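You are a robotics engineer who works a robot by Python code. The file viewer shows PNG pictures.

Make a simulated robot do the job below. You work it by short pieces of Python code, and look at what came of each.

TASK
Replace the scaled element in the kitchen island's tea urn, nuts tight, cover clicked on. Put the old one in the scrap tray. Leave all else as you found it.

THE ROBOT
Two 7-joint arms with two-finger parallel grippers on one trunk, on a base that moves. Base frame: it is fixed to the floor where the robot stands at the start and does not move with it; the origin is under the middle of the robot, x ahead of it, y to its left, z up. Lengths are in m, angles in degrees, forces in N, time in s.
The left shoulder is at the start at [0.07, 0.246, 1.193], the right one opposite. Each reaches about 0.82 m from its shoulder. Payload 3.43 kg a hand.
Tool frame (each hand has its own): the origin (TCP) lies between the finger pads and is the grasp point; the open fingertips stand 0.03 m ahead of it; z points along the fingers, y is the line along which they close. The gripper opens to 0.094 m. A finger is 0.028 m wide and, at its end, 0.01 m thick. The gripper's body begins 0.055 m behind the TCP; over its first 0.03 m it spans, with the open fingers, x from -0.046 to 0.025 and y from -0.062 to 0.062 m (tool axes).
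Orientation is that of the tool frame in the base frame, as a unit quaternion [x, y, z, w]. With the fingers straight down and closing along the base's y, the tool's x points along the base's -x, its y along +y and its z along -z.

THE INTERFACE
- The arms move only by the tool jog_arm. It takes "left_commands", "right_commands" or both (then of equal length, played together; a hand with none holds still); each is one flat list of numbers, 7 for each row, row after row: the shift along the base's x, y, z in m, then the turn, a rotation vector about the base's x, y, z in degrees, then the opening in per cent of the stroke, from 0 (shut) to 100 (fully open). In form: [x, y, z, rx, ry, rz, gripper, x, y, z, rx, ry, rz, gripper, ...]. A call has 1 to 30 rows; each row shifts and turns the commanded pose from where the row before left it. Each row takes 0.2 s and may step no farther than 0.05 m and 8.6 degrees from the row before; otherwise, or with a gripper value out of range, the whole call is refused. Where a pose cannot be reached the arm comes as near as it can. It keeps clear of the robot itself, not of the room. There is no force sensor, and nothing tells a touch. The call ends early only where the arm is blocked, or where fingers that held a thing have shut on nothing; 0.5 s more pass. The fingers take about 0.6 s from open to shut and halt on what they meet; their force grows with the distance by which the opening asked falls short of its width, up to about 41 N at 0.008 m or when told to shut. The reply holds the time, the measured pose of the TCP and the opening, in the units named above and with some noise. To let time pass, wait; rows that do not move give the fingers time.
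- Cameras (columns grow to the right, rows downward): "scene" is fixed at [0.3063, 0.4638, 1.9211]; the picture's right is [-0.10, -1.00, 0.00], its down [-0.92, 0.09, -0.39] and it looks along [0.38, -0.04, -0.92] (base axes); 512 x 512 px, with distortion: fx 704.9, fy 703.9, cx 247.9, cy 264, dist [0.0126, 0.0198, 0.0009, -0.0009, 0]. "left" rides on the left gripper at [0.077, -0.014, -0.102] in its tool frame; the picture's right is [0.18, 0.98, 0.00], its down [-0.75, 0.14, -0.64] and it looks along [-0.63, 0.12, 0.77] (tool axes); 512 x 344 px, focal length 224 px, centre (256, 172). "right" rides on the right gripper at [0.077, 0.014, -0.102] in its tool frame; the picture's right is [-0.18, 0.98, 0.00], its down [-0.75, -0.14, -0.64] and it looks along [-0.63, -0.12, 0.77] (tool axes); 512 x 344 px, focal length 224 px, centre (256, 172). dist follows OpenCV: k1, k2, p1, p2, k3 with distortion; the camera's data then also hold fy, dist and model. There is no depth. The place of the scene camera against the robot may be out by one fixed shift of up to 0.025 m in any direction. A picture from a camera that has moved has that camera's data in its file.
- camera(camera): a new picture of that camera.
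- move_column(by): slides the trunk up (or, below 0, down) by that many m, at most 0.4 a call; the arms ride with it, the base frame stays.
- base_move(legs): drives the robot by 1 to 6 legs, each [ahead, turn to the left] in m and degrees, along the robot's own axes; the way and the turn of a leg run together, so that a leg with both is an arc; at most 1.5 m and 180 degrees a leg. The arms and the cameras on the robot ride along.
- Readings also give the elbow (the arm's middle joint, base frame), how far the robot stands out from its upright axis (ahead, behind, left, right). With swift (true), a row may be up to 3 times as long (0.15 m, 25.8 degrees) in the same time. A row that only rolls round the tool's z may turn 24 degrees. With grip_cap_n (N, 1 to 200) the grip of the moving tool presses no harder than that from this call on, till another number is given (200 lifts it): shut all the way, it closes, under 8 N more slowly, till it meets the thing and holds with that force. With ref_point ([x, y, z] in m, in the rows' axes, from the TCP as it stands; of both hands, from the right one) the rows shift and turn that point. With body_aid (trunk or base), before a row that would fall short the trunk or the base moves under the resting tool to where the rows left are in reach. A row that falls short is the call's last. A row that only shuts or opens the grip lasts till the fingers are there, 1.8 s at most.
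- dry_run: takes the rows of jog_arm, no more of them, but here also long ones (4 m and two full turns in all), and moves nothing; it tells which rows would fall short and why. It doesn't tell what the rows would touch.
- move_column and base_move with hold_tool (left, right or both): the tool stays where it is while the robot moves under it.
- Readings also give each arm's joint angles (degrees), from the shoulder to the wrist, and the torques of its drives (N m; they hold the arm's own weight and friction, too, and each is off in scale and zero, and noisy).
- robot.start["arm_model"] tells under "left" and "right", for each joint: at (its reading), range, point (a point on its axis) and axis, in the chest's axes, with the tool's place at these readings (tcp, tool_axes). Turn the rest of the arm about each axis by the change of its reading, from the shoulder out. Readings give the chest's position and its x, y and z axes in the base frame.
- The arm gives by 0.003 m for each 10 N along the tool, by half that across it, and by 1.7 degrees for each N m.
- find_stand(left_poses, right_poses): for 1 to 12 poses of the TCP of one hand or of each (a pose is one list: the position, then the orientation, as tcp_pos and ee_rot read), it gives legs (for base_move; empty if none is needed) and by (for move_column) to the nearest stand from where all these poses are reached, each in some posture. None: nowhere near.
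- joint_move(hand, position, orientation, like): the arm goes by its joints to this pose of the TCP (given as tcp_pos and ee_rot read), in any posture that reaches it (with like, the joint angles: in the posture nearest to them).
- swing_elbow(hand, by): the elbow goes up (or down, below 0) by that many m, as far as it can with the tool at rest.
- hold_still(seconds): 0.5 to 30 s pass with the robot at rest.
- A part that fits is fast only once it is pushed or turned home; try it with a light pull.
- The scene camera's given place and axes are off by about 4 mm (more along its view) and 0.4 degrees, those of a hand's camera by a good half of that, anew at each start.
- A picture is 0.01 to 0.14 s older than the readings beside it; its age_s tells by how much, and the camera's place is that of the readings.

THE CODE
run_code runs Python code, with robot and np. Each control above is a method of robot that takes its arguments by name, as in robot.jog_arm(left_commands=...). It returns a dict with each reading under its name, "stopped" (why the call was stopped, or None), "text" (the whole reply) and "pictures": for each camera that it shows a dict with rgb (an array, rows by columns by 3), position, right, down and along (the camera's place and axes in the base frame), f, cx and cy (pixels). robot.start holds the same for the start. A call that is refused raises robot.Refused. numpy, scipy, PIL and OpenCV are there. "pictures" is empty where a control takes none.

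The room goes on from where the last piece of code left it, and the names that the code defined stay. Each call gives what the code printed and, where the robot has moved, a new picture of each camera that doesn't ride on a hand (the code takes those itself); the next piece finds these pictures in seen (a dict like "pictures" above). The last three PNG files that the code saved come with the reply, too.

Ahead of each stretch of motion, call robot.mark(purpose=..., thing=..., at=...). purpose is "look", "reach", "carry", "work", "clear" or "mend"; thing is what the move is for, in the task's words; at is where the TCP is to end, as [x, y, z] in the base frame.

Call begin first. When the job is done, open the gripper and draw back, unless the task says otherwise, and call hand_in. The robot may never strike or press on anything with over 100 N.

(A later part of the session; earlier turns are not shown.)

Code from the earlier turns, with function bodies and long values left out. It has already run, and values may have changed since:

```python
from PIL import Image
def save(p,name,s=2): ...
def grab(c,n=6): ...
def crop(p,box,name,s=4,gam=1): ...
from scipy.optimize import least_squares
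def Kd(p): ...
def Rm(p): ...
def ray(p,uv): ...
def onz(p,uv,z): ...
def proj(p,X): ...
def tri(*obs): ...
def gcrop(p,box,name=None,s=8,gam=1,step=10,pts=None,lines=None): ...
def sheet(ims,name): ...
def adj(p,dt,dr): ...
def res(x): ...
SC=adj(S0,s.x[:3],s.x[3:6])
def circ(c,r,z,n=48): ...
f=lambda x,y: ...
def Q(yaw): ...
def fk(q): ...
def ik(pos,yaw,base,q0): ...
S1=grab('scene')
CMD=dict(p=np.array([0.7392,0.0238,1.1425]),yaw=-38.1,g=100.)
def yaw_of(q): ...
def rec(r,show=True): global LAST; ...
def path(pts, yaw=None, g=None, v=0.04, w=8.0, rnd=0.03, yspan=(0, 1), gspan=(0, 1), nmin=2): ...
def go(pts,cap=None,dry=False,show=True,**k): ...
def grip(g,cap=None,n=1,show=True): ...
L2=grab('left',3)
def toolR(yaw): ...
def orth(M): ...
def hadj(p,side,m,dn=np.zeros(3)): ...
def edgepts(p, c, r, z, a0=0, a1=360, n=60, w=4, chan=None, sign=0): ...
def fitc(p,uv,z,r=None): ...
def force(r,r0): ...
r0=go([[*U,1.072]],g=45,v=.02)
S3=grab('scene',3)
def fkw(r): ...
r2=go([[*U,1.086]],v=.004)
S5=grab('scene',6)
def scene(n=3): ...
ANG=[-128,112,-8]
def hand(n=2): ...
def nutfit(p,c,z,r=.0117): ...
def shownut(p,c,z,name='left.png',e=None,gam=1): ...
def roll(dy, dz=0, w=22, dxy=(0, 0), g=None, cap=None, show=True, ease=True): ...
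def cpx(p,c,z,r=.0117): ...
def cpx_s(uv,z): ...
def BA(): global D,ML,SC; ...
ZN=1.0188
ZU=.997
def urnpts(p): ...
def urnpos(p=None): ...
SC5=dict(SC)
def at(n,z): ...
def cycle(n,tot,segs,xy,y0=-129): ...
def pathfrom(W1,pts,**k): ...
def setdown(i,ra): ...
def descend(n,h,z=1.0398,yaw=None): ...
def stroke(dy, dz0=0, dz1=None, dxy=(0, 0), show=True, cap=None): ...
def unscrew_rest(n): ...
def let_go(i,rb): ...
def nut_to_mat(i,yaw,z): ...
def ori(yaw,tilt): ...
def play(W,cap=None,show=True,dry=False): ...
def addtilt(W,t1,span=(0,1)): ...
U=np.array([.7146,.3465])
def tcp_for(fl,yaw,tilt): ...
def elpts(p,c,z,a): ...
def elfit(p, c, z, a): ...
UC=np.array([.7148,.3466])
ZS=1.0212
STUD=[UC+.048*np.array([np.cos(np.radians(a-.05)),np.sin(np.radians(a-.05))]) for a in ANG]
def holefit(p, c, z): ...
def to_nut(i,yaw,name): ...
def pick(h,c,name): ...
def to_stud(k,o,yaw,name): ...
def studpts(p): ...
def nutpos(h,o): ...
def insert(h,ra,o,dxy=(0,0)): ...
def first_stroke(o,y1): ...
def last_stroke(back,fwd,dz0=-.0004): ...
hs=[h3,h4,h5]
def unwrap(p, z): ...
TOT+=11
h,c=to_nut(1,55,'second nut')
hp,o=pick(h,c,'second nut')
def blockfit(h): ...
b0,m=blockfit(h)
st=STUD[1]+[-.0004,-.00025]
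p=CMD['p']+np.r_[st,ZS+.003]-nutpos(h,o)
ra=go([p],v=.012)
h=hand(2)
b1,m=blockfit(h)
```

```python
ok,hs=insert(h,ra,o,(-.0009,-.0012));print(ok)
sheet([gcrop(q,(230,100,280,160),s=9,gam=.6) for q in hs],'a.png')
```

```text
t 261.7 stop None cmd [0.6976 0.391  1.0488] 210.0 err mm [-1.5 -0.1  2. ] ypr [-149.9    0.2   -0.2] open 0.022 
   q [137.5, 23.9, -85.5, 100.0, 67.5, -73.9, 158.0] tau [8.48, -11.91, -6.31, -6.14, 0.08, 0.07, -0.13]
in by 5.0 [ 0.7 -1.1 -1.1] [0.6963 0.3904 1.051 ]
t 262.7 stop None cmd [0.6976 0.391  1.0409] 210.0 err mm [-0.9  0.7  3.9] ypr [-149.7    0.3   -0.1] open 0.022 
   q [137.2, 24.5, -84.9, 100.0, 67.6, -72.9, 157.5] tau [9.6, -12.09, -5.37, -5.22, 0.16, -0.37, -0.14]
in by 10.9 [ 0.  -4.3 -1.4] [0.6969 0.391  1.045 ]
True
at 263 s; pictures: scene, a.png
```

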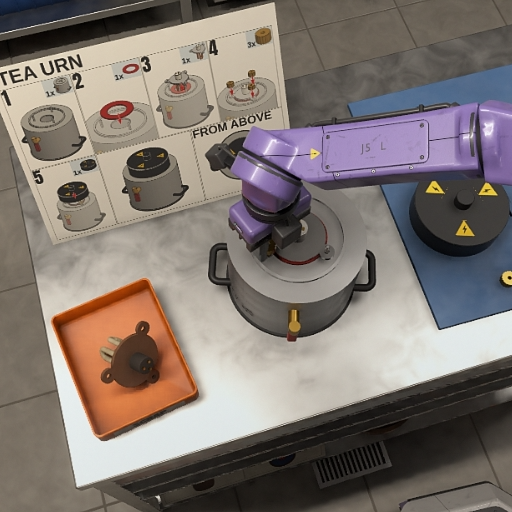

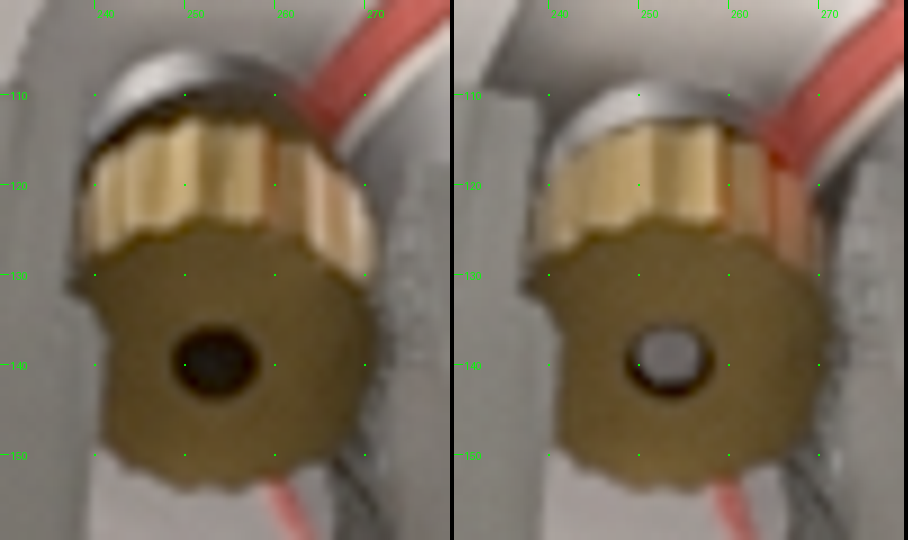

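```python
def screw_on(k,o,y1,xy,name):
    robot.mark(purpose='work',thing=name,at=[*STUD[k],1.041])
    y0=CMD['yaw'];W=path([np.r_[xy,1.0396]],yaw=y1,w=23.5)
    for w in W:w[:2]=np.array(xy)-(toolR(w[3])@np.r_[o[:2],0])[:2]
    t=play(W,dry=True);assert t=='every row is in reach',t
    play(W);hs=[hand(1)];print('nut at',hs[0]['tcp']+hs[0]['R']@o);tot=y0-y1
    hs.append(stroke(-285,dz0=1.0418-CMD['p'][2],dxy=np.array(xy)-CMD['p'][:2]))
    for i in range(2):
        assert LAST['left_opening']>.02 and abs(LAST['left_joint torques'][6])<.3
        hs.append(stroke(-285,dz0=-.0003))
    tot+=855;fwd=1452-tot
    hs.append(last_stroke(fwd+50,fwd));return hs
hs=screw_on(1,o,-120,[.6977,.3915],'second nut');TOT=1452
if abs(LAST['left_joint torques'][6])<.6:
    play([np.r_[CMD['p'],CMD['yaw']-d,0] for d in(10,19,27)]);TOT+=27;hs.append(hand(2))
Image.fromarray(np.clip(np.vstack([unwrap(q,.0228) for q in hs[-2:]]),0,255).astype(np.uint8)).resize((960,400)).save('b.png')
sheet([gcrop(q,(230,100,280,160),s=6,gam=.7) for q in hs[-6:]],'a.png');print(urnpos())
```

```text
t 266.4 stop None cmd [0.6977 0.392  1.0396] -120.0 err mm [-1.5 -1.6  4.9] ypr [-119.8   -0.2   -0.1] open 0.0221 
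   q [162.4, 27.5, -79.6, 100.3, 32.5, -59.4, -157.1] tau [5.5, -13.35, -1.39, -6.09, -0.11, 0.07, -0.15]
nut at [0.697  0.3903 1.0217]
t 273.8 stop None cmd [0.6977 0.3915 1.041 ] -120.0 err mm [-1.2  0.2  0.8] ypr [-119.9    0.2    0. ] open 0.0219 
   q [159.7, 27.4, -79.9, 100.3, 35.9, -59.8, -159.2] tau [5.5, -16.39, -1.66, -6.73, 0.16, -0.51, -0.16]
  tcp [0.6971 0.3914 1.042 ] lag -1.0
t 281.3 stop None cmd [0.6977 0.3915 1.0399] -120.0 err mm [-2.2  0.4  0.9] ypr [-119.9   -0.     0.2] open 0.0219 
   q [159.5, 27.2, -80.0, 100.6, 36.4, -59.6, -159.7] tau [5.81, -14.77, -2.38, -5.71, -0.2, -0.6, -0.11]
  tcp [0.6964 0.3909 1.0414] lag -1.5
t 288.7 stop None cmd [0.6977 0.3915 1.0388] -120.0 err mm [-2.2  0.3  1.6] ypr [-119.9    0.3    0.1] open 0.0221 
   q [157.5, 27.3, -80.2, 100.3, 38.9, -60.5, -160.9] tau [6.36, -15.83, -3.58, -7.45, -0.08, 0.4, -0.14]
  tcp [0.6964 0.3912 1.0404] lag -1.6
t 296.1 stop None cmd [0.6977 0.3915 1.0378] -45.0 err mm [-1.3 -0.2  2.2] ypr [-44.4  -0.2   0.2] open 0.0226 
   q [143.3, 25.4, -83.0, 100.6, 59.5, -67.2, -95.6] tau [7.71, -13.44, -5.94, -6.78, -0.21, -0.12, -0.33]
t 297.1 stop None cmd [0.6977 0.3915 1.0377] -70.0 err mm [-1.3 -0.3  2.2] ypr [-69.   -0.2   0. ] open 0.0226 
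   q [146.9, 25.7, -82.3, 100.5, 54.6, -65.3, -118.0] tau [6.79, -13.88, -4.77, -7.93, -0.26, -0.15, -0.68]
  tcp [0.6971 0.3903 1.04  ]
(array([0.7147, 0.3458]), np.float64(-8.14))
at 297 s; pictures: scene, b.png, a.png
```

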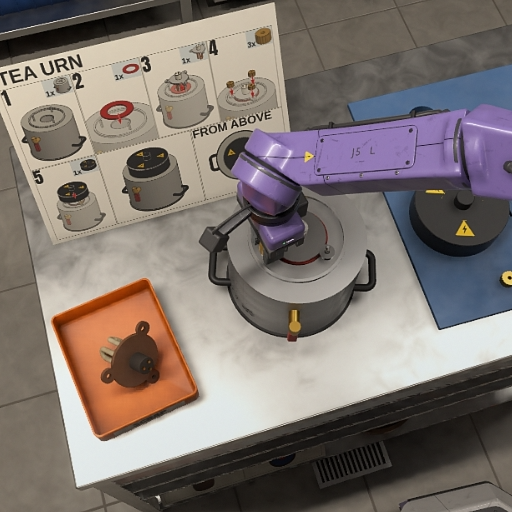

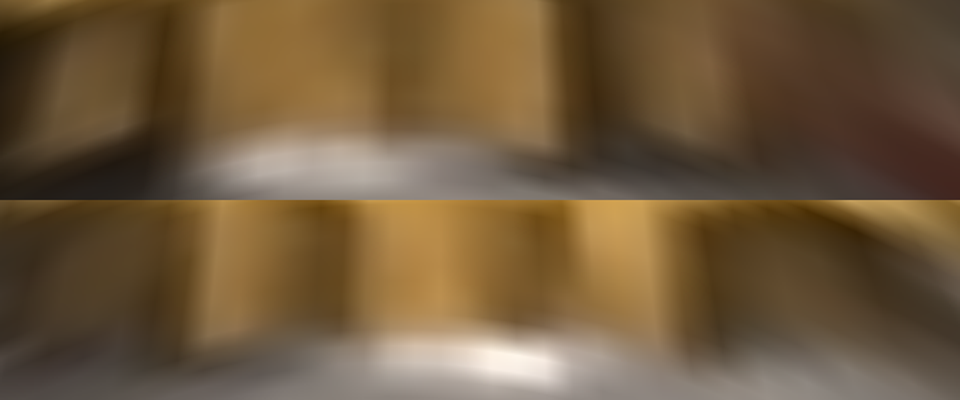

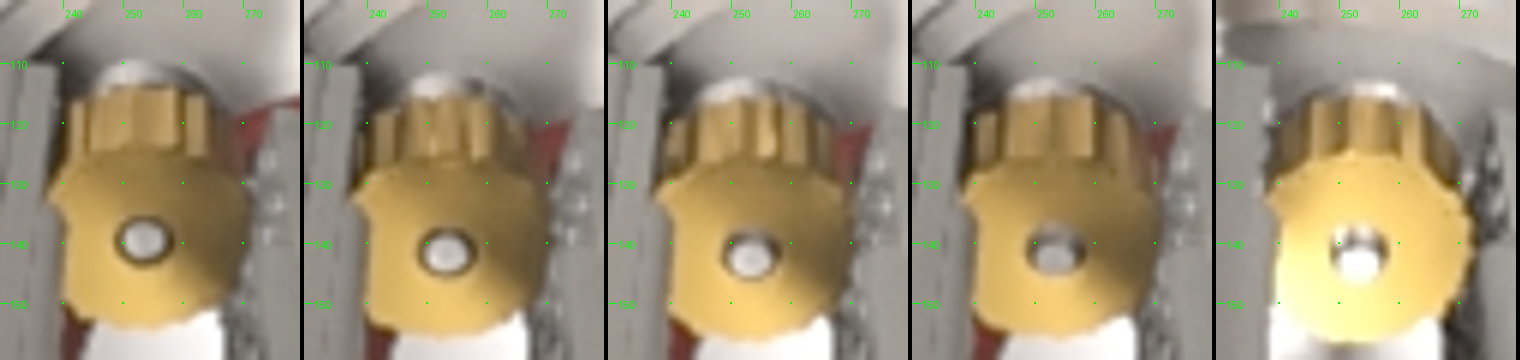

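```python
robot.mark(purpose='clear',thing='second nut',at=[*STUD[1],1.09]);grip(35,show=False);hn1=hand(1)
BIAS=np.array([-.0012,-.001,.0018])
h,c=to_nut(0,66,'third nut')
hp,o=pick(h,c,'third nut')
BIAS=np.array([-.0012,-.001,.0022])
UC=np.array([.7146,.3462]);STUD=[UC+.048*np.array([np.cos(np.radians(a-.05)),np.sin(np.radians(a-.05))]) for a in ANG]
ra,h=to_stud(0,o,208,'third nut');print((nutpos(h,o)-np.r_[STUD[0],ZS])*1000)
for k in(1,2):print(STUD[k],nutfit(h,STUD[k],1.0182)[:2])
gcrop(h,(100,0,380,170),'left.png',s=5,step=50,pts=studpts(h))
```

```text
t 302.5 stop None cmd [0.6715 0.0043 0.9092] 66.0 err mm [-0.6  0.1  2. ] ypr [66.2  0.3 -0. ] open 0.0356 
   q [138.5, -7.5, -25.0, 126.5, 62.0, -31.4, 46.7] tau [17.25, -1.67, -3.08, -3.31, 0.0, 0.09, -0.09]
19 tcp [0.6714 0.0042 0.9114] nut [0.6698 0.0052] 2.85 0.07 (array([0.6697, 0.0061]), np.float64(0.25))
before grip [ 0.2 -1.  22.7]
t 304.3 stop None cmd [0.6699 0.0053 0.8911] 66.0 err mm [-1.4  0.7  2.6] ypr [66.5  0.3 -0. ] open 0.0223 
   q [136.1, -4.7, -23.6, 125.8, 62.7, -27.6, 43.6] tau [18.15, -2.51, -3.25, -3.48, -0.06, 0.04, -0.09]
in hand [ 0.1  0.2 22.8] 2.89 0.05
t 308.9 stop None cmd [0.686  0.3096 1.0808] 208.0 err mm [-1.  -0.8  1.2] ypr [-151.9    0.    -0. ] open 0.0223 
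   q [142.7, 7.3, -81.7, 113.7, 61.9, -71.5, 162.6] tau [10.89, -9.46, -5.94, -6.87, -0.01, -0.1, -0.03]
20 [[0.684  0.3082 1.0819]
 [0.685  0.3088 1.082 ]
 [0.6852 0.3084 1.0814]]
[-0.3695 -0.1673 25.869 ]
[0.6967 0.3907] (array([0.6957, 0.3908]), np.float64(0.32))
code14:18: RuntimeWarning: Mean of empty slice.
  X=np.array([onz(p,q,z)[:2] for q in uv]);c0=X.mean(0)
numpy/_core/_methods.py:144: RuntimeWarning: invalid value encountered in scalar divide
  ret = ret.dtype.type(ret / rcount)
Traceback (most recent call last):
  File "code64", line 9, in <module>
    for k in(1,2):print(STUD[k],nutfit(h,STUD[k],1.0182)[:2])
                                ~~~~~~^^^^^^^^^^^^^^^^^^
  File "code21", line 7, in nutfit
    x,m=fitc(p,e,z,r);c=x[:2]
        ~~~~^^^^^^^^^
  File "code14", line 19, in fitc
    s=least_squares(lambda x:(np.linalg.norm(X-x[:2],axis=1)-(x[2] if r is None else r))*1000,np.r_[c0,np.linalg.norm(X-c0,axis=1).mean()],loss='soft_l1',f_scale=.2)
                                                                                                       ~~~~~~~~~~~~~~^^^^^^^^^^^^^
numpy.exceptions.AxisError: axis 1 is out of bounds for array of dimension 1
at 309 s; pictures: scene
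```

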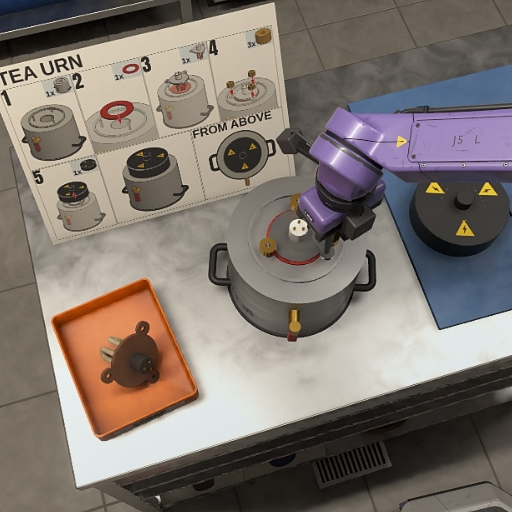

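```python
b0,m=blockfit(h);print(b0,m)
gcrop(h,(130,0,310,170),'left.png',s=7,step=10,pts=studpts(h))
```

```text
[0.7139 0.3461] 0.1
at 309 s; pictures: left.png
```

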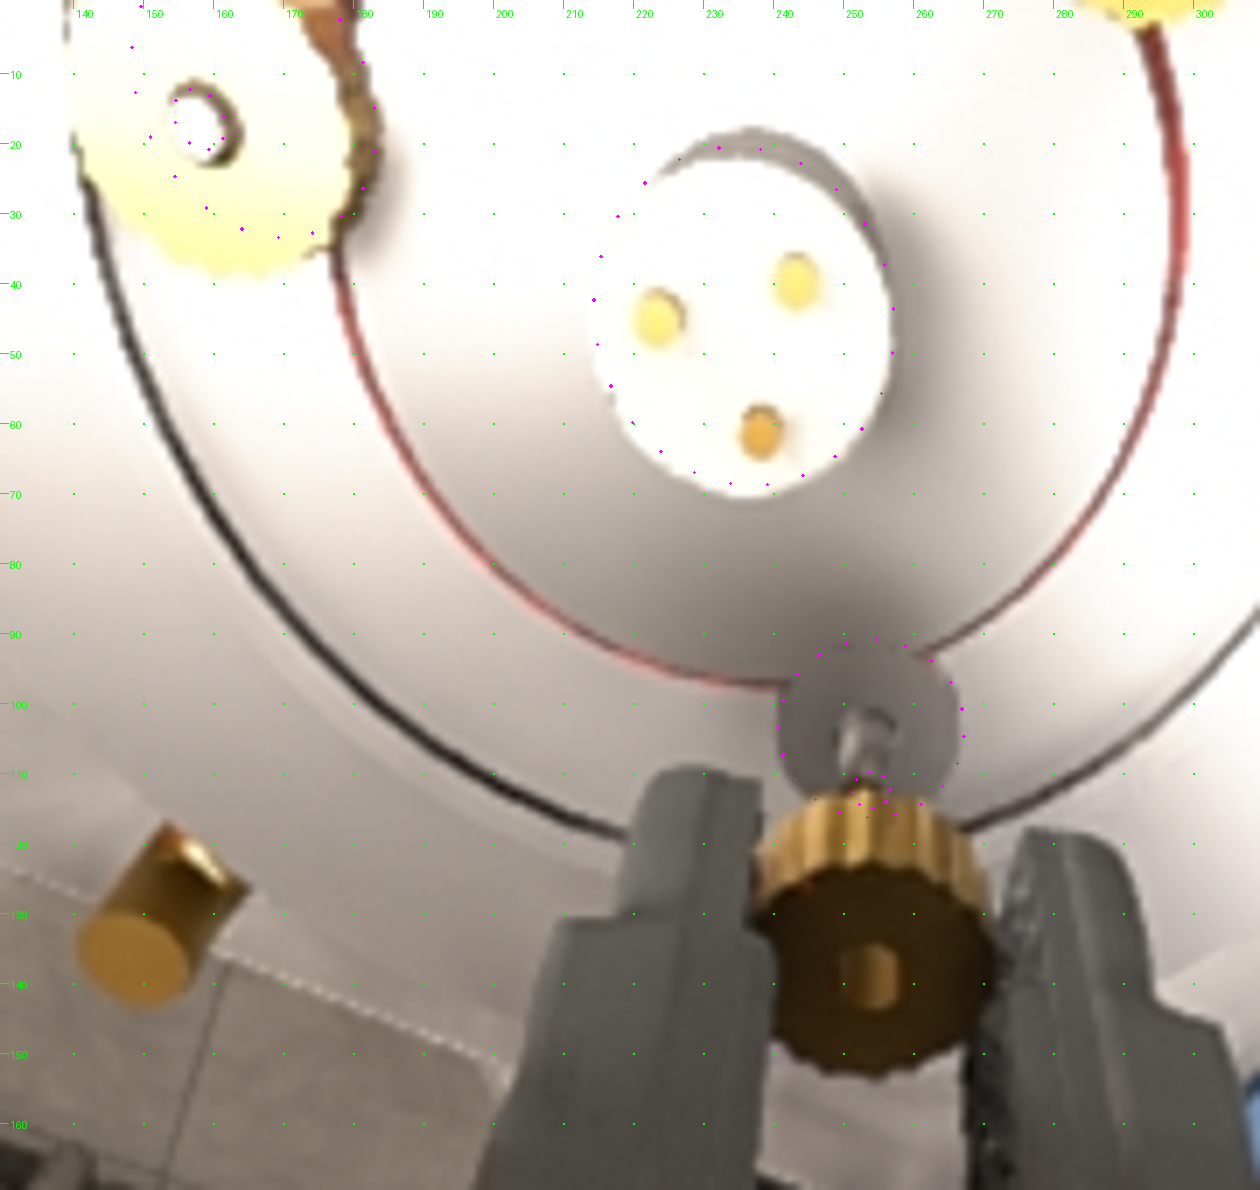

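```python
st=STUD[0]+[-.0007,.0001]
p=CMD['p']+np.r_[st,ZS+.003]-nutpos(h,o)
ra=go([p],v=.012);h=hand(2);b1,m=blockfit(h);d=nutpos(h,o)-np.r_[st+b1-b0,ZS];print(b1,m,(nutpos(h,o)-np.r_[st,ZS])*1000,d*1000)
assert m<.3 and np.abs(d[:2]).max()<.002
ok,hs=insert(h,ra,o,-d[:2]);print(ok)
sheet([gcrop(q,(230,100,280,160),s=9,gam=.6) for q in hs],'a.png')
```

```text
t 309.7 stop None cmd [0.6857 0.3098 1.0579] 208.0 err mm [-0.6  0.1  1.4] ypr [-151.8   -0.    -0.1] open 0.0223 
   q [141.7, 9.4, -79.8, 114.3, 62.6, -68.0, 160.2] tau [9.99, -9.51, -5.97, -6.23, 0.01, 0.12, -0.14]
[0.7137 0.3454] 0.1 [0.7981 0.4499 3.801 ] [0.9553 1.1214 3.801 ]
t 310.9 stop None cmd [0.6847 0.3087 1.0491] 208.0 err mm [0.2 1.1 2.8] ypr [-151.8   -0.    -0.1] open 0.0223 
   q [141.4, 10.0, -79.0, 114.8, 62.9, -66.5, 159.2] tau [9.74, -9.5, -6.04, -6.68, 0.04, 0.11, -0.15]
in by 4.4 [0.3 0.1 0.5] [0.6845 0.3085 1.0515]
t 312.0 stop None cmd [0.6847 0.3087 1.0406] 208.0 err mm [-0.8 -1.4  5.1] ypr [-151.8   -0.    -0.1] open 0.0223 
   q [140.0, 10.6, -78.6, 114.9, 64.5, -66.0, 158.0] tau [9.61, -8.63, -5.21, -4.7, 0.02, 0.18, -0.12]
in by 11.5 [-0.4  0.1 -4.5] [0.6845 0.3079 1.0445]
True
at 312 s; pictures: scene, a.png
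```

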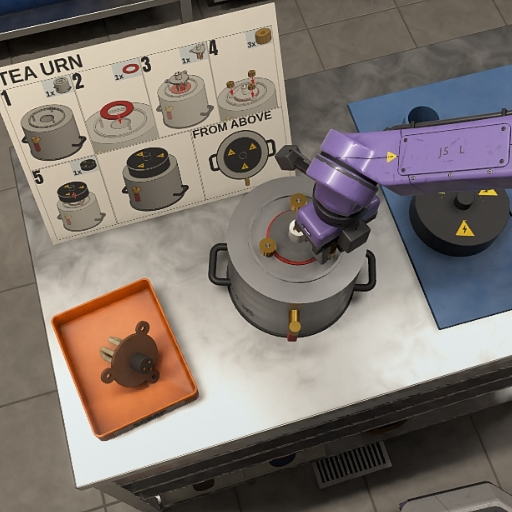

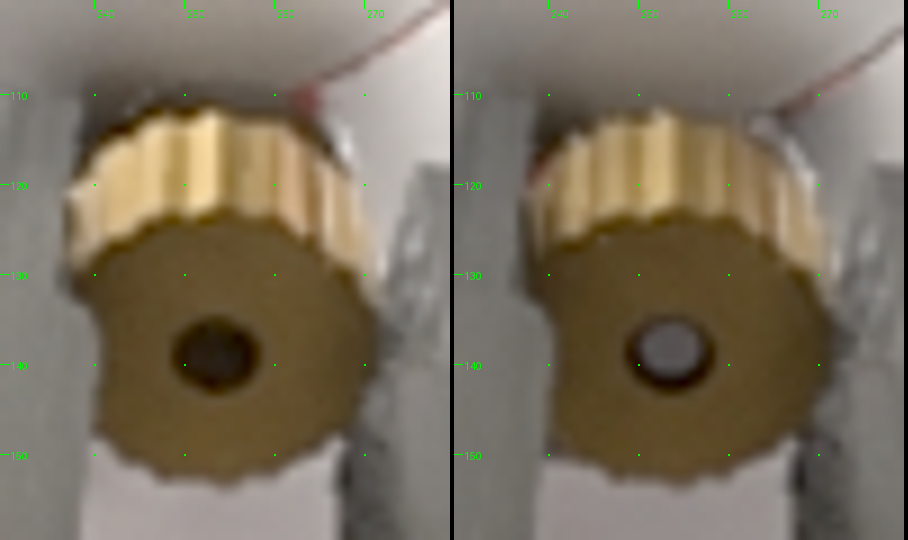

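```python
xy=np.array([.6856,.3097]);name='third nut'
robot.mark(purpose='work',thing=name,at=[*STUD[0],1.041])
W=path([np.r_[xy,1.0402]],yaw=-124,w=23.5);t=play(W,dry=True);assert t=='every row is in reach',t
play(W);hs=[hand(1)];print('nut at',hs[0]['tcp']+hs[0]['R']@o);TOT=332
hs.append(stroke(-288,dz0=1.0422-CMD['p'][2]))
for i in range(2):
    assert LAST['left_opening']>.02 and abs(LAST['left_joint torques'][6])<.3
    hs.append(stroke(-288,dz0=-.0003))
TOT+=864
hs.append(last_stroke(305,1430-TOT));TOT=1430
for i in range(4):
    tq=-LAST['left_joint torques'][6];print(TOT,tq)
    if tq>.64:break
    d=min(32,(.7-tq)/.021+6,CMD['yaw']+128)
    if d<3:break
    play([np.r_[CMD['p'],CMD['yaw']-d*f,0] for f in(.5,1)]);TOT+=d;hs.append(hand(2))
Image.fromarray(np.clip(np.vstack([unwrap(q,.0222) for q in hs[-2:]]),0,255).astype(np.uint8)).resize((960,400)).save('b.png')
sheet([gcrop(q,(230,100,280,160),s=6,gam=.7) for q in hs[-6:]],'a.png');print(urnpos())
```

```text
t 315.8 stop None cmd [0.6856 0.3097 1.0402] -124.0 err mm [-3.5 -2.1  4.6] ypr [-123.6    0.2   -0.3] open 0.0223 
   q [162.3, 16.5, -72.3, 114.7, 31.1, -53.5, -156.0] tau [6.92, -11.36, -3.28, -7.85, -0.39, 0.77, -0.15]
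nut at [0.6843 0.3082 1.0212]
t 323.2 stop None cmd [0.6856 0.3097 1.0414] -124.0 err mm [ 0.3 -0.4  3.8] ypr [-123.9   -0.3    0.2] open 0.0223 
   q [161.6, 15.8, -72.5, 115.1, 32.2, -53.1, -157.4] tau [6.63, -10.62, -2.48, -5.39, -0.37, -0.34, -0.19]
  tcp [0.6849 0.309  1.0447] lag -3.3
t 330.6 stop None cmd [0.6856 0.3097 1.0403] -124.0 err mm [-1.1 -0.6  2. ] ypr [-123.7    0.1    0.1] open 0.0224 
   q [159.6, 15.7, -72.8, 114.9, 35.2, -53.8, -159.1] tau [7.78, -12.17, -3.19, -7.33, -0.22, 0.15, -0.15]
  tcp [0.6851 0.3087 1.0422] lag -1.9
t 338.0 stop None cmd [0.6856 0.3097 1.0392] -124.0 err mm [-1.1  0.2  3.2] ypr [-123.8   -0.1    0.1] open 0.0223 
   q [158.2, 15.4, -73.1, 115.0, 37.5, -54.0, -160.9] tau [8.13, -11.7, -2.96, -7.33, -0.18, -0.09, -0.16]
  tcp [0.6849 0.3089 1.0415] lag -2.3
t 345.3 stop None cmd [0.6856 0.3097 1.0382] -53.0 err mm [-0.6 -0.2  2.9] ypr [-52.7  -0.1   0.2] open 0.022 
   q [144.1, 11.8, -76.8, 115.1, 58.6, -61.7, -101.2] tau [10.8, -9.91, -5.58, -6.64, -0.08, 0.26, -0.19]
  tcp [0.6851 0.3086 1.0402]
1430 0.19
t 346.2 stop None cmd [0.6856 0.3097 1.0382] -83.3 err mm [-0.9  0.3  2.9] ypr [-82.5   0.1   0.1] open 0.0221 
   q [149.5, 13.2, -75.4, 115.0, 50.8, -58.4, -127.3] tau [9.75, -10.87, -5.36, -7.69, -0.31, 0.43, -0.51]
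1460.2857142857142 0.51
t 347.2 stop None cmd [0.6856 0.3097 1.0382] -98.3 err mm [-1.2  0.5  2.8] ypr [-97.1   0.1   0.2] open 0.0218 
   q [151.8, 13.7, -74.7, 114.9, 47.2, -57.0, -140.0] tau [9.47, -11.09, -3.43, -7.03, -0.37, -0.29, -0.84]
1475.3333333333333 0.84
(array([0.7147, 0.3462]), np.float64(-8.19))
at 347 s; pictures: scene, b.png, a.png
```

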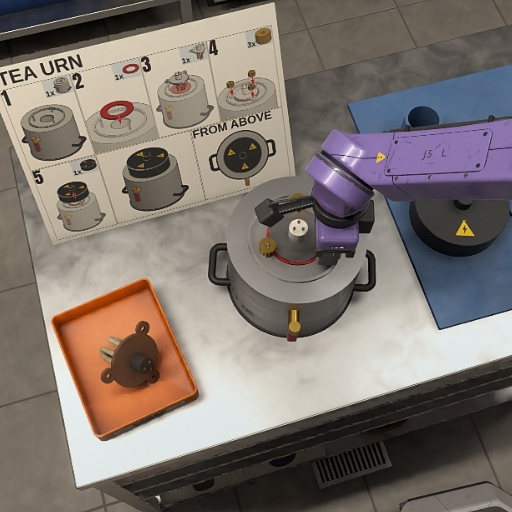

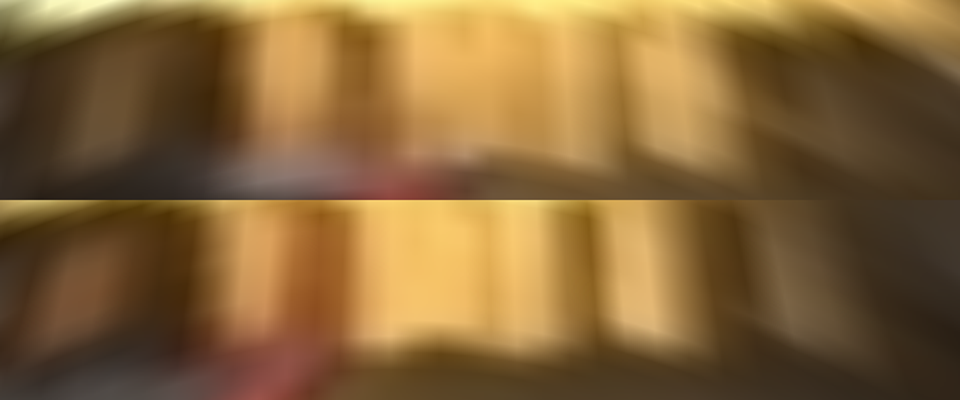

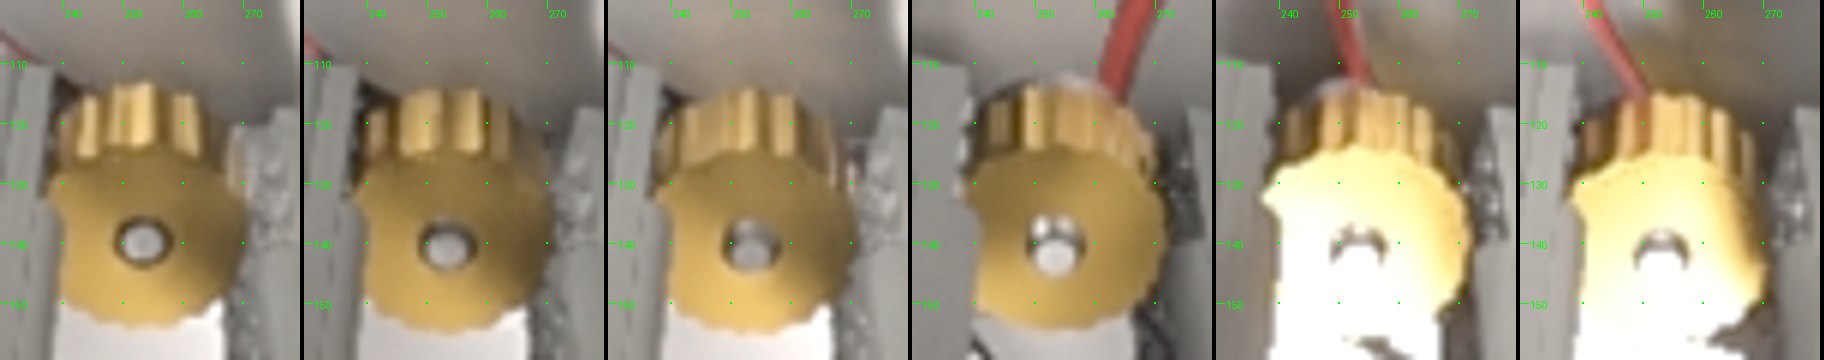

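```python
robot.mark(purpose='clear',thing='third nut',at=[*STUD[0],1.09]);grip(35,show=False);hn0=hand(1)
CVc=np.array([.797,.0635]);BIAS=np.array([-.0008,-.001,.002]);p=CMD['p'].copy()
robot.mark(purpose='reach',thing="tea urn's cover",at=[*CVc,.933])
W=path([[*p[:2],1.09],[.745,.17,1.08],at(CVc,1.01),at(CVc,.962)],yaw=-20,g=48,v=.042,w=8.5,yspan=(.1,1),gspan=(.25,.7))
t=play(W,dry=True);assert t=='every row is in reach',t
play(W);h=hand(2);S18=scene(5);print(urnpos(S18))
def covfit(p,c,z):
    for w in(6,3):
        e=edgepts(p,c,.0755,z,n=90,w=w);e=e[e[:,1]<150];V=np.array([ray(p,q)[1] for q in e])
        def res(x):
            X=p['position']+V*((x[2]-p['position'][2])/V[:,2])[:,None];return (np.linalg.norm(X[:,:2]-x[:2],axis=1)-.0752)*1000
        s=least_squares(res,[c[0],c[1],z],loss='cauchy',f_scale=.3,x_scale=.001);c=s.x[:2];z=s.x[2]
    return s.x,np.median(np.abs(s.fun)).round(2)
xc,m=covfit(h,CVc,.8995);print(h['tcp'],xc,m)
print('cover as found',covfit(hadj(L2,'left',ML),U,1.041))
for k in range(3):
    print([tuple(np.round(proj(q,[*fitc(q,edgepts(q,STUD[k],.0118,ZN,n=40,w=2,chan=(0,1,-1),sign=-1),ZN)[0][:2],ZN])[0],1)) for q in(SC5,S18)])
sheet([gcrop(S5,(240,185,355,290),s=7,gam=.8),gcrop(S18,(240,185,355,290),s=7,gam=.8)],'a.png')
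gcrop(h,(100,0,420,230),'left.png',s=3,gam=.8,step=50,pts=np.vstack([proj(h,circ(xc,.0752,xc[2])),proj(h,circ(xc,.014,xc[2]+.02,24))]))
```

```text
t 350.7 stop None cmd [0.7978 0.0645 0.96  ] -20.0 err mm [-0.9  0.5  1.9] ypr [-19.8  -0.    0.1] open 0.045 
   q [123.0, -8.1, -50.2, 102.8, 75.8, -63.2, -37.0] tau [20.99, -4.07, -6.94, -4.52, 0.01, 0.08, -0.13]
(array([0.7146, 0.3461]), np.float64(-8.18))
[0.7965 0.0645 0.9619] [0.7933 0.062  0.9017] 0.08
cover as found (array([0.7156, 0.3472, 1.0408]), np.float64(0.1))
[(np.float64(327.0), np.float64(247.0)), (np.float64(327.0), np.float64(247.6))]
[(np.float64(266.9), np.float64(244.6)), (np.float64(267.1), np.float64(245.0))]
[(np.float64(297.7), np.float64(199.9)), (np.float64(297.9), np.float64(200.3))]
at 351 s; pictures: scene, a.png, left.png
```

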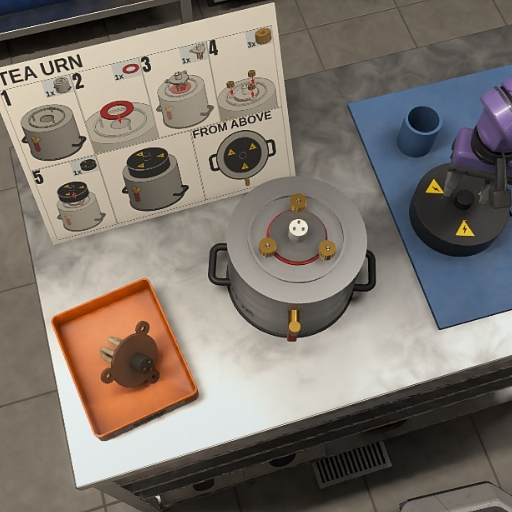

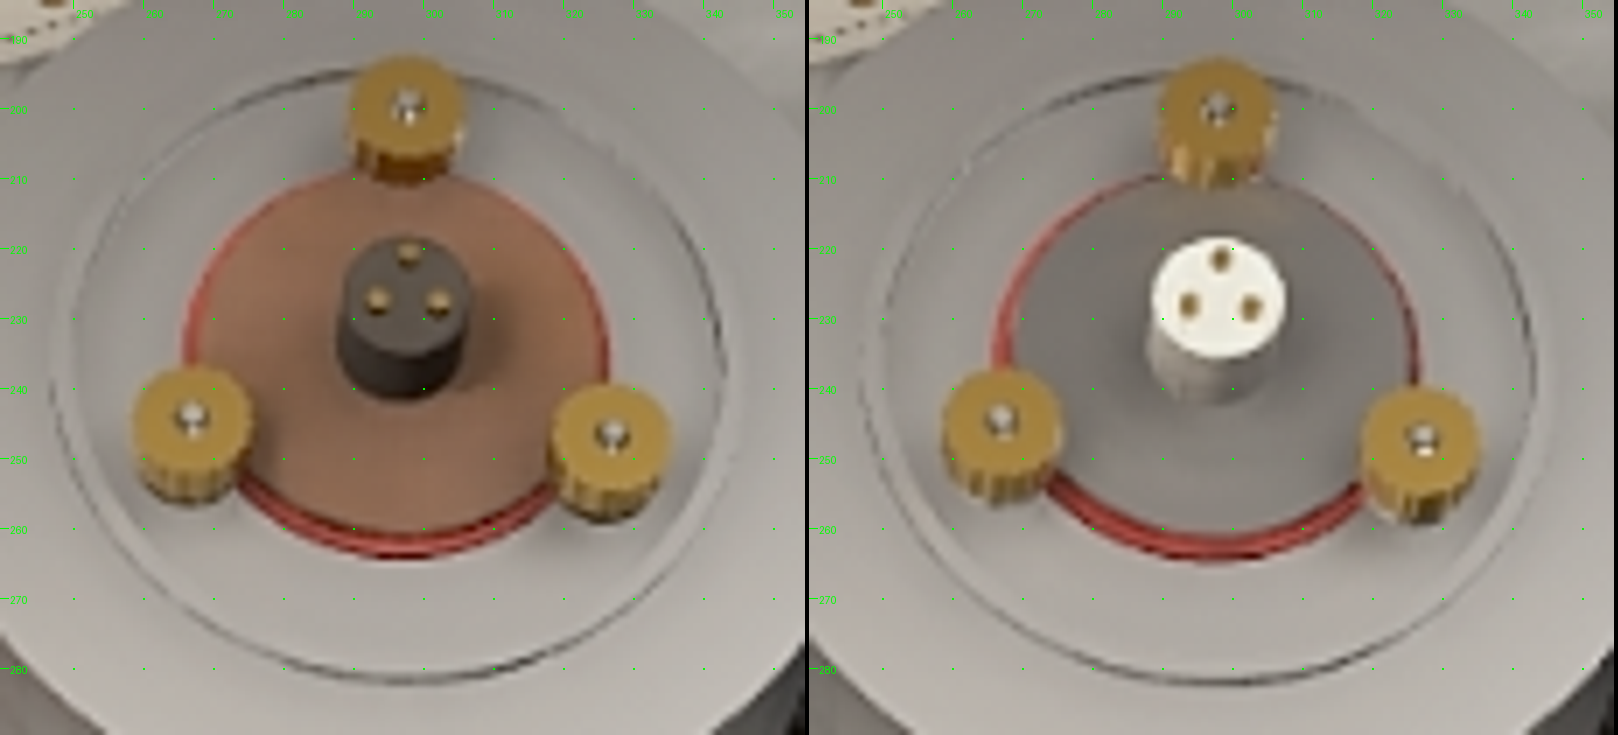

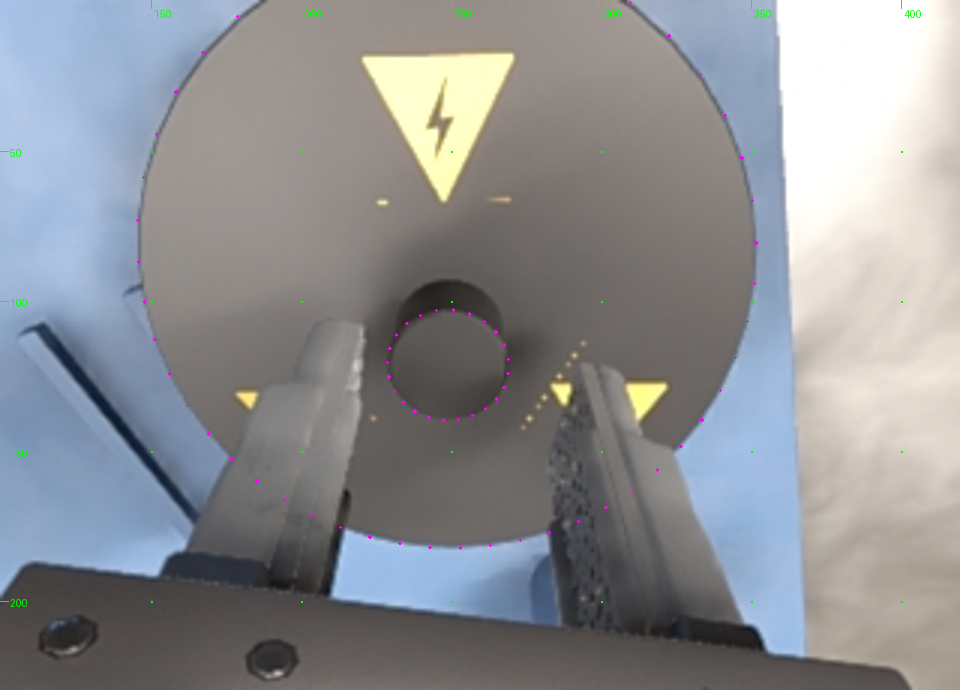

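```python
p=CMD['p']+np.r_[xc[:2],xc[2]+.0345]-h['tcp']
go([p],v=.014,g=42,show=False);rg=grip(0);hg=hand(1);xg,m=covfit(hg,xc,xc[2]);oc=hg['R'].T@(xg-hg['tcp']);print('cover in hand',oc*1000,m)
assert LAST['left_opening']>.025
robot.mark(purpose='carry',thing="tea urn's cover",at=[*UC,1.075])
UC=np.array([.7146,.3463]);n=UC-(toolR(-20)@oc)[:2];BIAS=np.array([-.0005,-.0003,.0022])
W=path([[*p[:2],1.06],[.772,.15,1.142],at(n,1.144),at(n,1.092)],v=.04,rnd=.03)
t=play(W,dry=True);assert t=='every row is in reach',t
ra=play(W);h=hand(2);S19=scene(3)
x1,m=covfit(h,UC,h['tcp'][2]-oc[2]);print(h['alt'],x1,m,h['R'].T@(x1-h['tcp'])*1000)
N=dict(SC);N['rgb']=S1['rgb']
print('scene: found',fitc(N,edgepts(N,UC,.0752,1.041,85,275,w=3),1.041,.0752),urnpos(N),'now',fitc(S19,edgepts(S19,UC,.0752,x1[2],85,275,w=3),x1[2],.0752),urnpos(S19))
gcrop(S19,(215,160,380,320),'a.png',s=6,gam=.7,step=20,pts=np.vstack([proj(S19,circ(UC,.0752,x1[2])),proj(S19,circ(UC,.0752,x1[2]-.044))]))
gcrop(h,(100,0,420,230),'left.png',s=3,gam=1.5,step=50,pts=np.vstack([proj(h,circ(UC,.0997,ZU))]))
```

```text
t 352.3 stop None cmd [0.7946 0.062  0.9343] -20.0 err mm [-1.   0.6  2. ] ypr [-19.9  -0.1   0.1] open 0.0268 
   q [120.7, -7.0, -48.0, 102.7, 76.8, -59.5, -39.2] tau [21.57, -2.7, -7.21, -4.44, -0.07, -0.1, -0.07]
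cover in hand [-0.0321  0.0764 33.9056] 0.06
t 355.7 stop None cmd [0.715  0.3465 1.0898] -20.0 err mm [-1.1  0.5  3.1] ypr [-19.8  -0.1   0.1] open 0.0268 
   q [145.8, 15.4, -81.8, 102.2, 56.7, -73.6, -60.5] tau [9.51, -12.22, -5.51, -7.58, -0.02, 0.13, -0.11]
[[0.7139 0.346  1.093 ]
 [0.7139 0.347  1.0929]
 [0.7138 0.347  1.0937]] [0.7143 0.3465 1.0591] 0.06 [-0.3361  0.1464 34.0404]
scene: found (array([0.7154, 0.3464, 0.056 ]), np.float64(0.26)) (array([0.7153, 0.3465]), np.float64(-8.09)) now (array([0.7141, 0.3461, 0.0565]), np.float64(0.25)) (array([0.7147, 0.3461]), np.float64(-8.19))
at 356 s; pictures: scene, a.png, left.png
```

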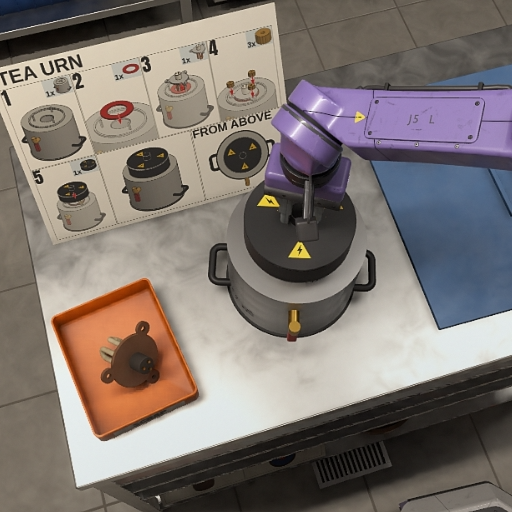

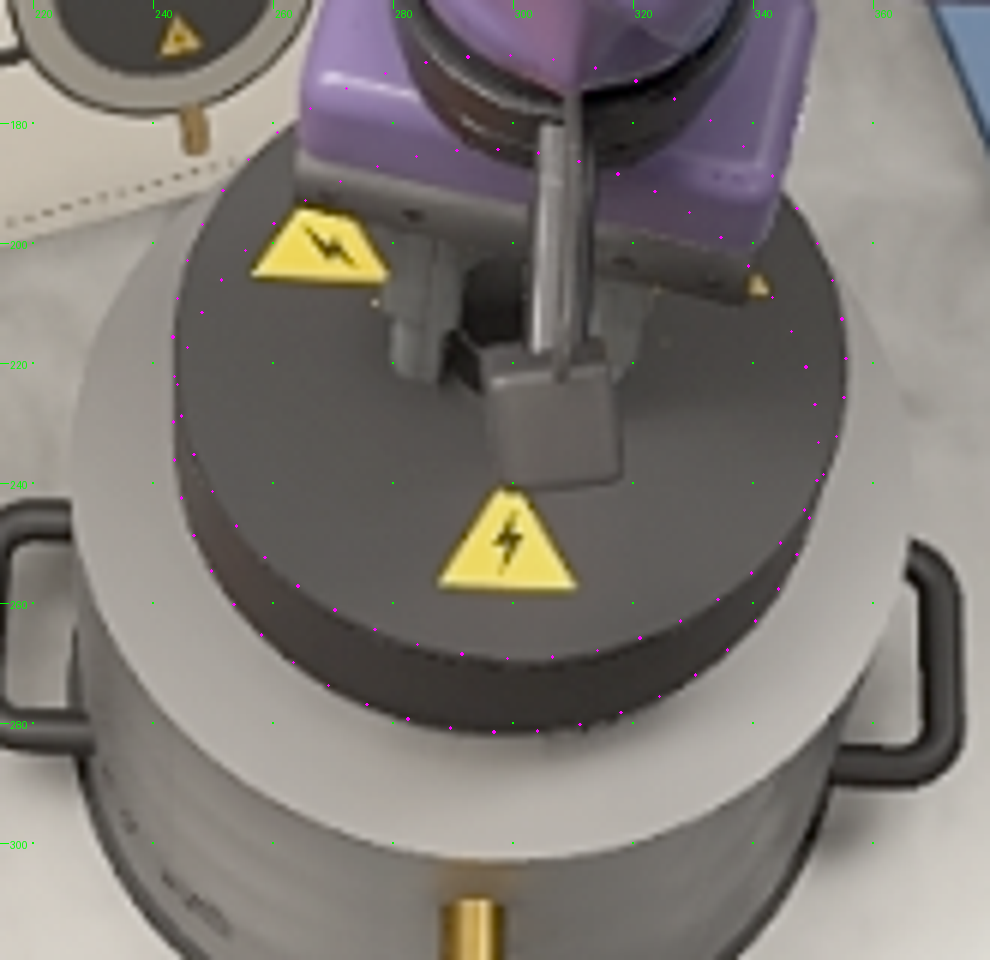

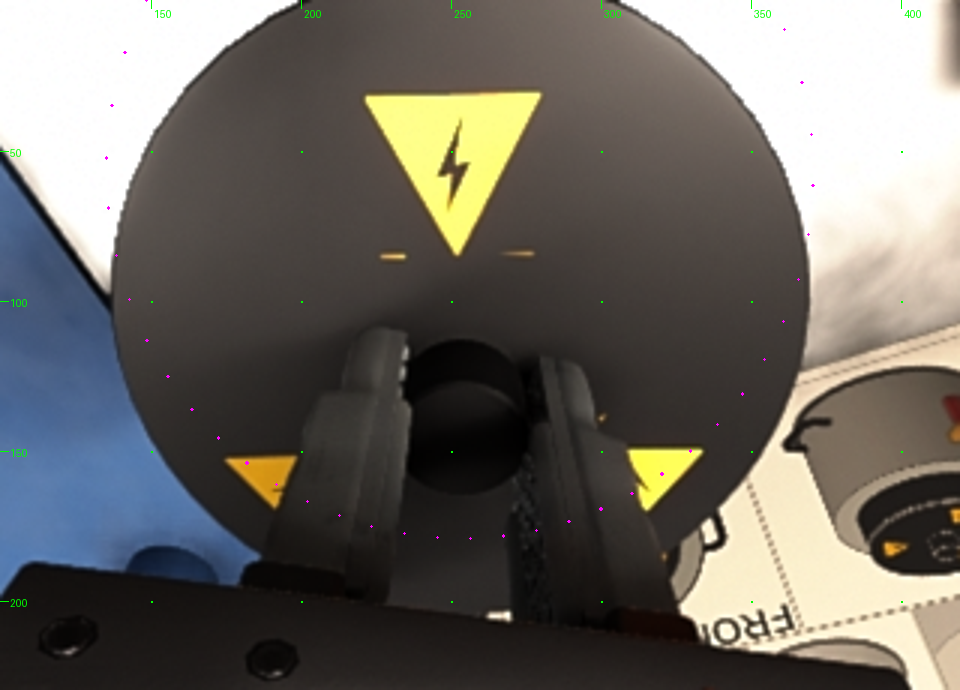

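```python
def covz(S):
    # height of the cover's top above its height as found, from its offset against the urn in the scene picture
    c=fitc(S,edgepts(S,UC,.0752,1.042,85,275,w=3.5),1.041,.0752)[0][:2];u=urnpos(S)[0];o,v=ray(S,proj(S,[*UC,1.041])[0]);g=-v[:2]/v[2]
    return round(float((c-u-[.0001,-.0001])@g/(g@g))*1000,1)
p=CMD['p']+[.0004,0,0]
rb=go([[*p[:2],1.0715]],v=.006);hb=hand(1);print(hb['tcp'],force(rb,ra),covz(scene(2)))
robot.mark(purpose='work',thing="tea urn's cover",at=[*UC,1.075])
rc=go([[*p[:2],1.0655]],v=.003);hc=hand(1);S20=scene(2);print(hc['tcp'],force(rc,ra),covz(S20),covz(N))
x1,m=covfit(hc,UC,1.041);print(x1,hc['R'].T@(x1-hc['tcp'])*1000)
sheet([gcrop(q,(230,200,370,310),s=6,gam=.7,step=20) for q in(S3,S20)],'a.png')
```

```text
t 357.1 stop None cmd [0.7154 0.3465 1.0715] -20.0 err mm [-0.5  0.7  3.3] ypr [-19.8  -0.2   0.2] open 0.0268 
   q [145.1, 16.7, -80.5, 103.0, 56.7, -70.6, -62.1] tau [9.14, -11.08, -4.38, -4.93, -0.24, -0.92, -0.14]
[0.7145 0.3467 1.076 ] [-4.4 -4.6 -2.3] 0.4
t 358.0 stop None cmd [0.7154 0.3465 1.0655] -20.0 err mm [-2.2  0.4  9.5] ypr [-19.8  -0.2   0.2] open 0.0268 
   q [144.2, 16.9, -80.6, 102.7, 57.9, -71.0, -62.6] tau [7.36, -5.5, -0.99, -1.61, -0.07, -0.87, 0.01]
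[0.715  0.3466 1.075 ] [ -3.2  -4.7 -18.5] 0.0 -0.0
[0.7155 0.3468 1.0409] [-0.3033  0.1594 34.1053]
at 358 s; pictures: scene, a.png
```

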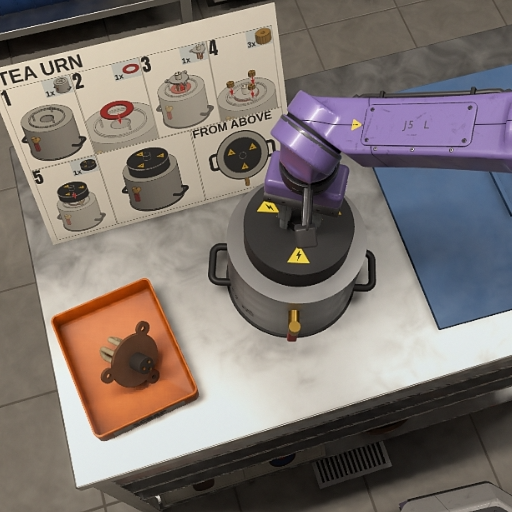

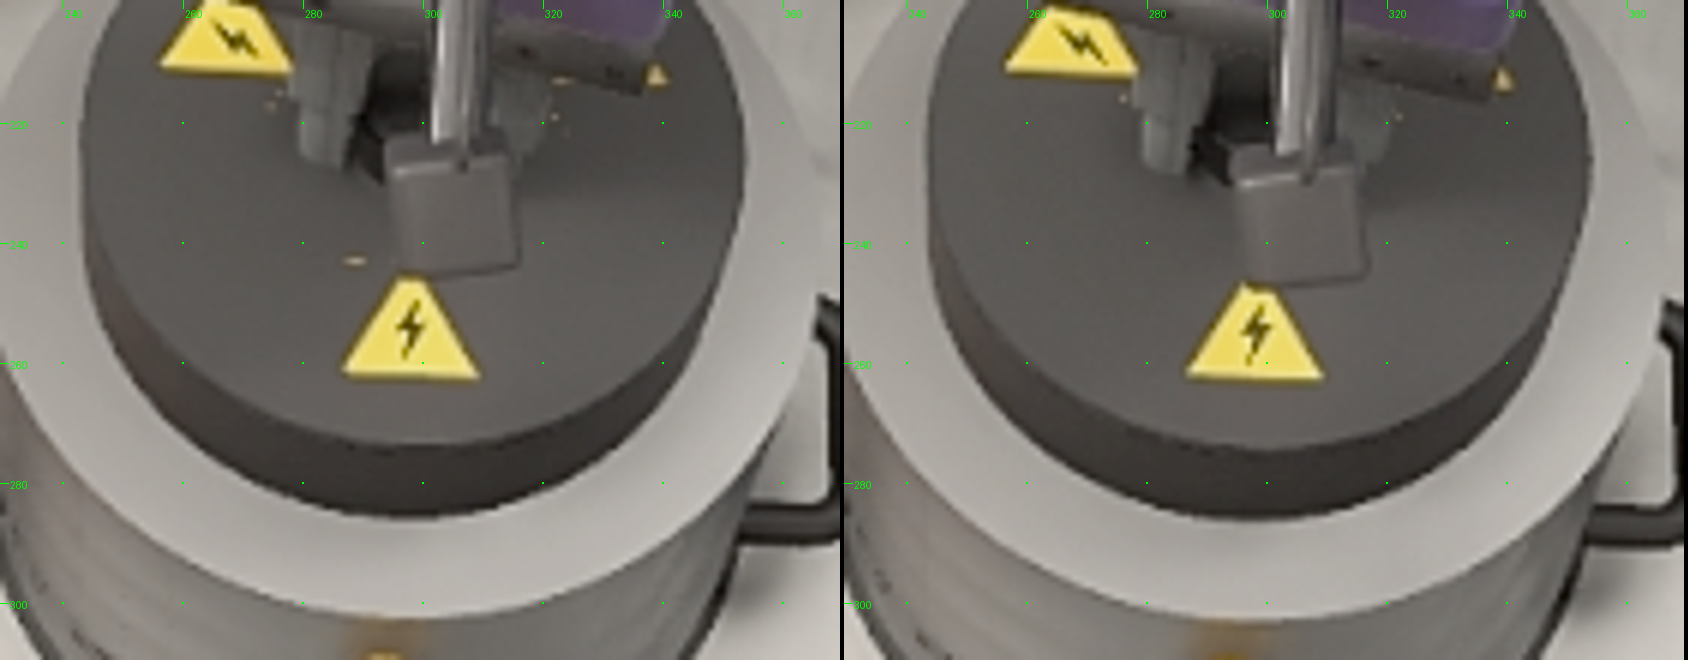

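```python
rd=play([[*p[:2],z,-20,0] for z in(1.0635,1.0625)]);print(force(rd,ra),covz(scene(2)))
re_=go([[*p[:2],1.0748]],v=.005);he=hand(1);print(he['tcp'],force(re_,ra),covz(scene(3)))
```

```text
t 358.7 stop None cmd [0.7154 0.3465 1.0625] -20.0 err mm [-2.2  0.4 12.5] ypr [-19.8  -0.2   0.2] open 0.0268 
   q [144.1, 17.1, -80.5, 102.5, 57.8, -70.9, -62.5] tau [5.48, -3.23, 1.03, 0.21, 0.03, -0.75, -0.04]
[ -2.3  -4.7 -27.2] -0.0
t 359.8 stop None cmd [0.7154 0.3465 1.0748] -20.0 err mm [-2.2  0.4  0.2] ypr [-19.8  -0.2   0.2] open 0.0268 
   q [144.6, 16.5, -80.8, 103.2, 57.5, -70.8, -62.6] tau [10.85, -15.38, -7.39, -9.68, 0.06, 0.4, -0.09]
[0.7137 0.3466 1.076 ] [0.8 0.9 8.4] -0.0
at 360 s; pictures: scene
```

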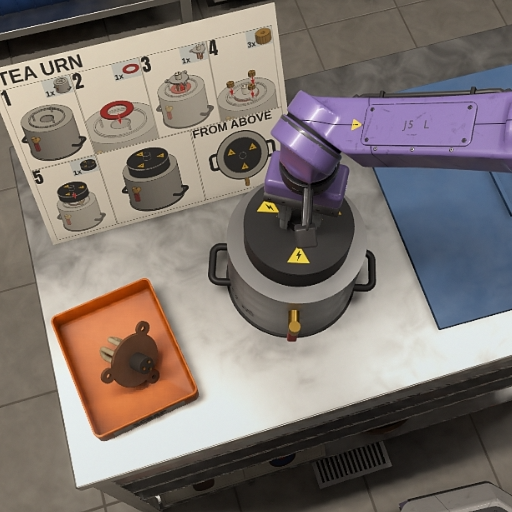

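```python
rf=play([[*p[:2],1.0758,-20,0]]);hf=hand(1);print(hf['tcp'],force(rf,ra),covz(scene(3)))
```

```text
t 360.0 stop None cmd [0.7154 0.3465 1.0758] -20.0 err mm [-2.1  0.4 -0.8] ypr [-19.8  -0.2   0.2] open 0.0268 
   q [144.6, 16.5, -80.7, 103.2, 57.5, -70.8, -62.6] tau [10.91, -14.93, -7.52, -10.6, 0.02, 0.47, -0.23]
[0.7139 0.3462 1.0758] [1.4 1.7 8.8] -0.0
at 360 s; pictures: scene
```

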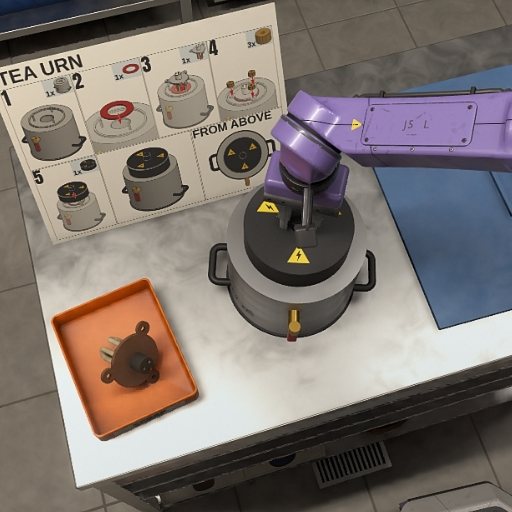

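```python
rf=rec(robot.hold_still(seconds=.5));hf=hand(1);print(hf['tcp'],force(rf,ra),covz(scene(3)))
print('free upward move with the cover, for comparison',force(r2,r0),(fkw(r2)[0][2]-1.086)*1000,(fkw(r0)[0][2]-1.072)*1000,'now',(fkw(rf)[0][2]-CMD['p'][2])*1000,(fkw(ra)[0][2]-1.0898)*1000)
```

```text
t 360.5 stop None cmd [0.7154 0.3465 1.0758] -20.0 err mm [-1.1  1.2  3.4] ypr [-19.9  -0.1   0.1] open 0.0268 
   q [144.7, 16.6, -80.9, 102.8, 57.5, -71.4, -62.3] tau [10.18, -11.94, -5.91, -7.24, -0.08, 0.13, -0.14]
[0.7143 0.347  1.0785] [-0.6  0.4  0.1] 2.3
free upward move with the cover, for comparison [-0.5 -0.9  7.4] 0.6738321068513464 1.9746696117604046 now 2.091447287668302 3.185389953566098
at 361 s; pictures: scene
```

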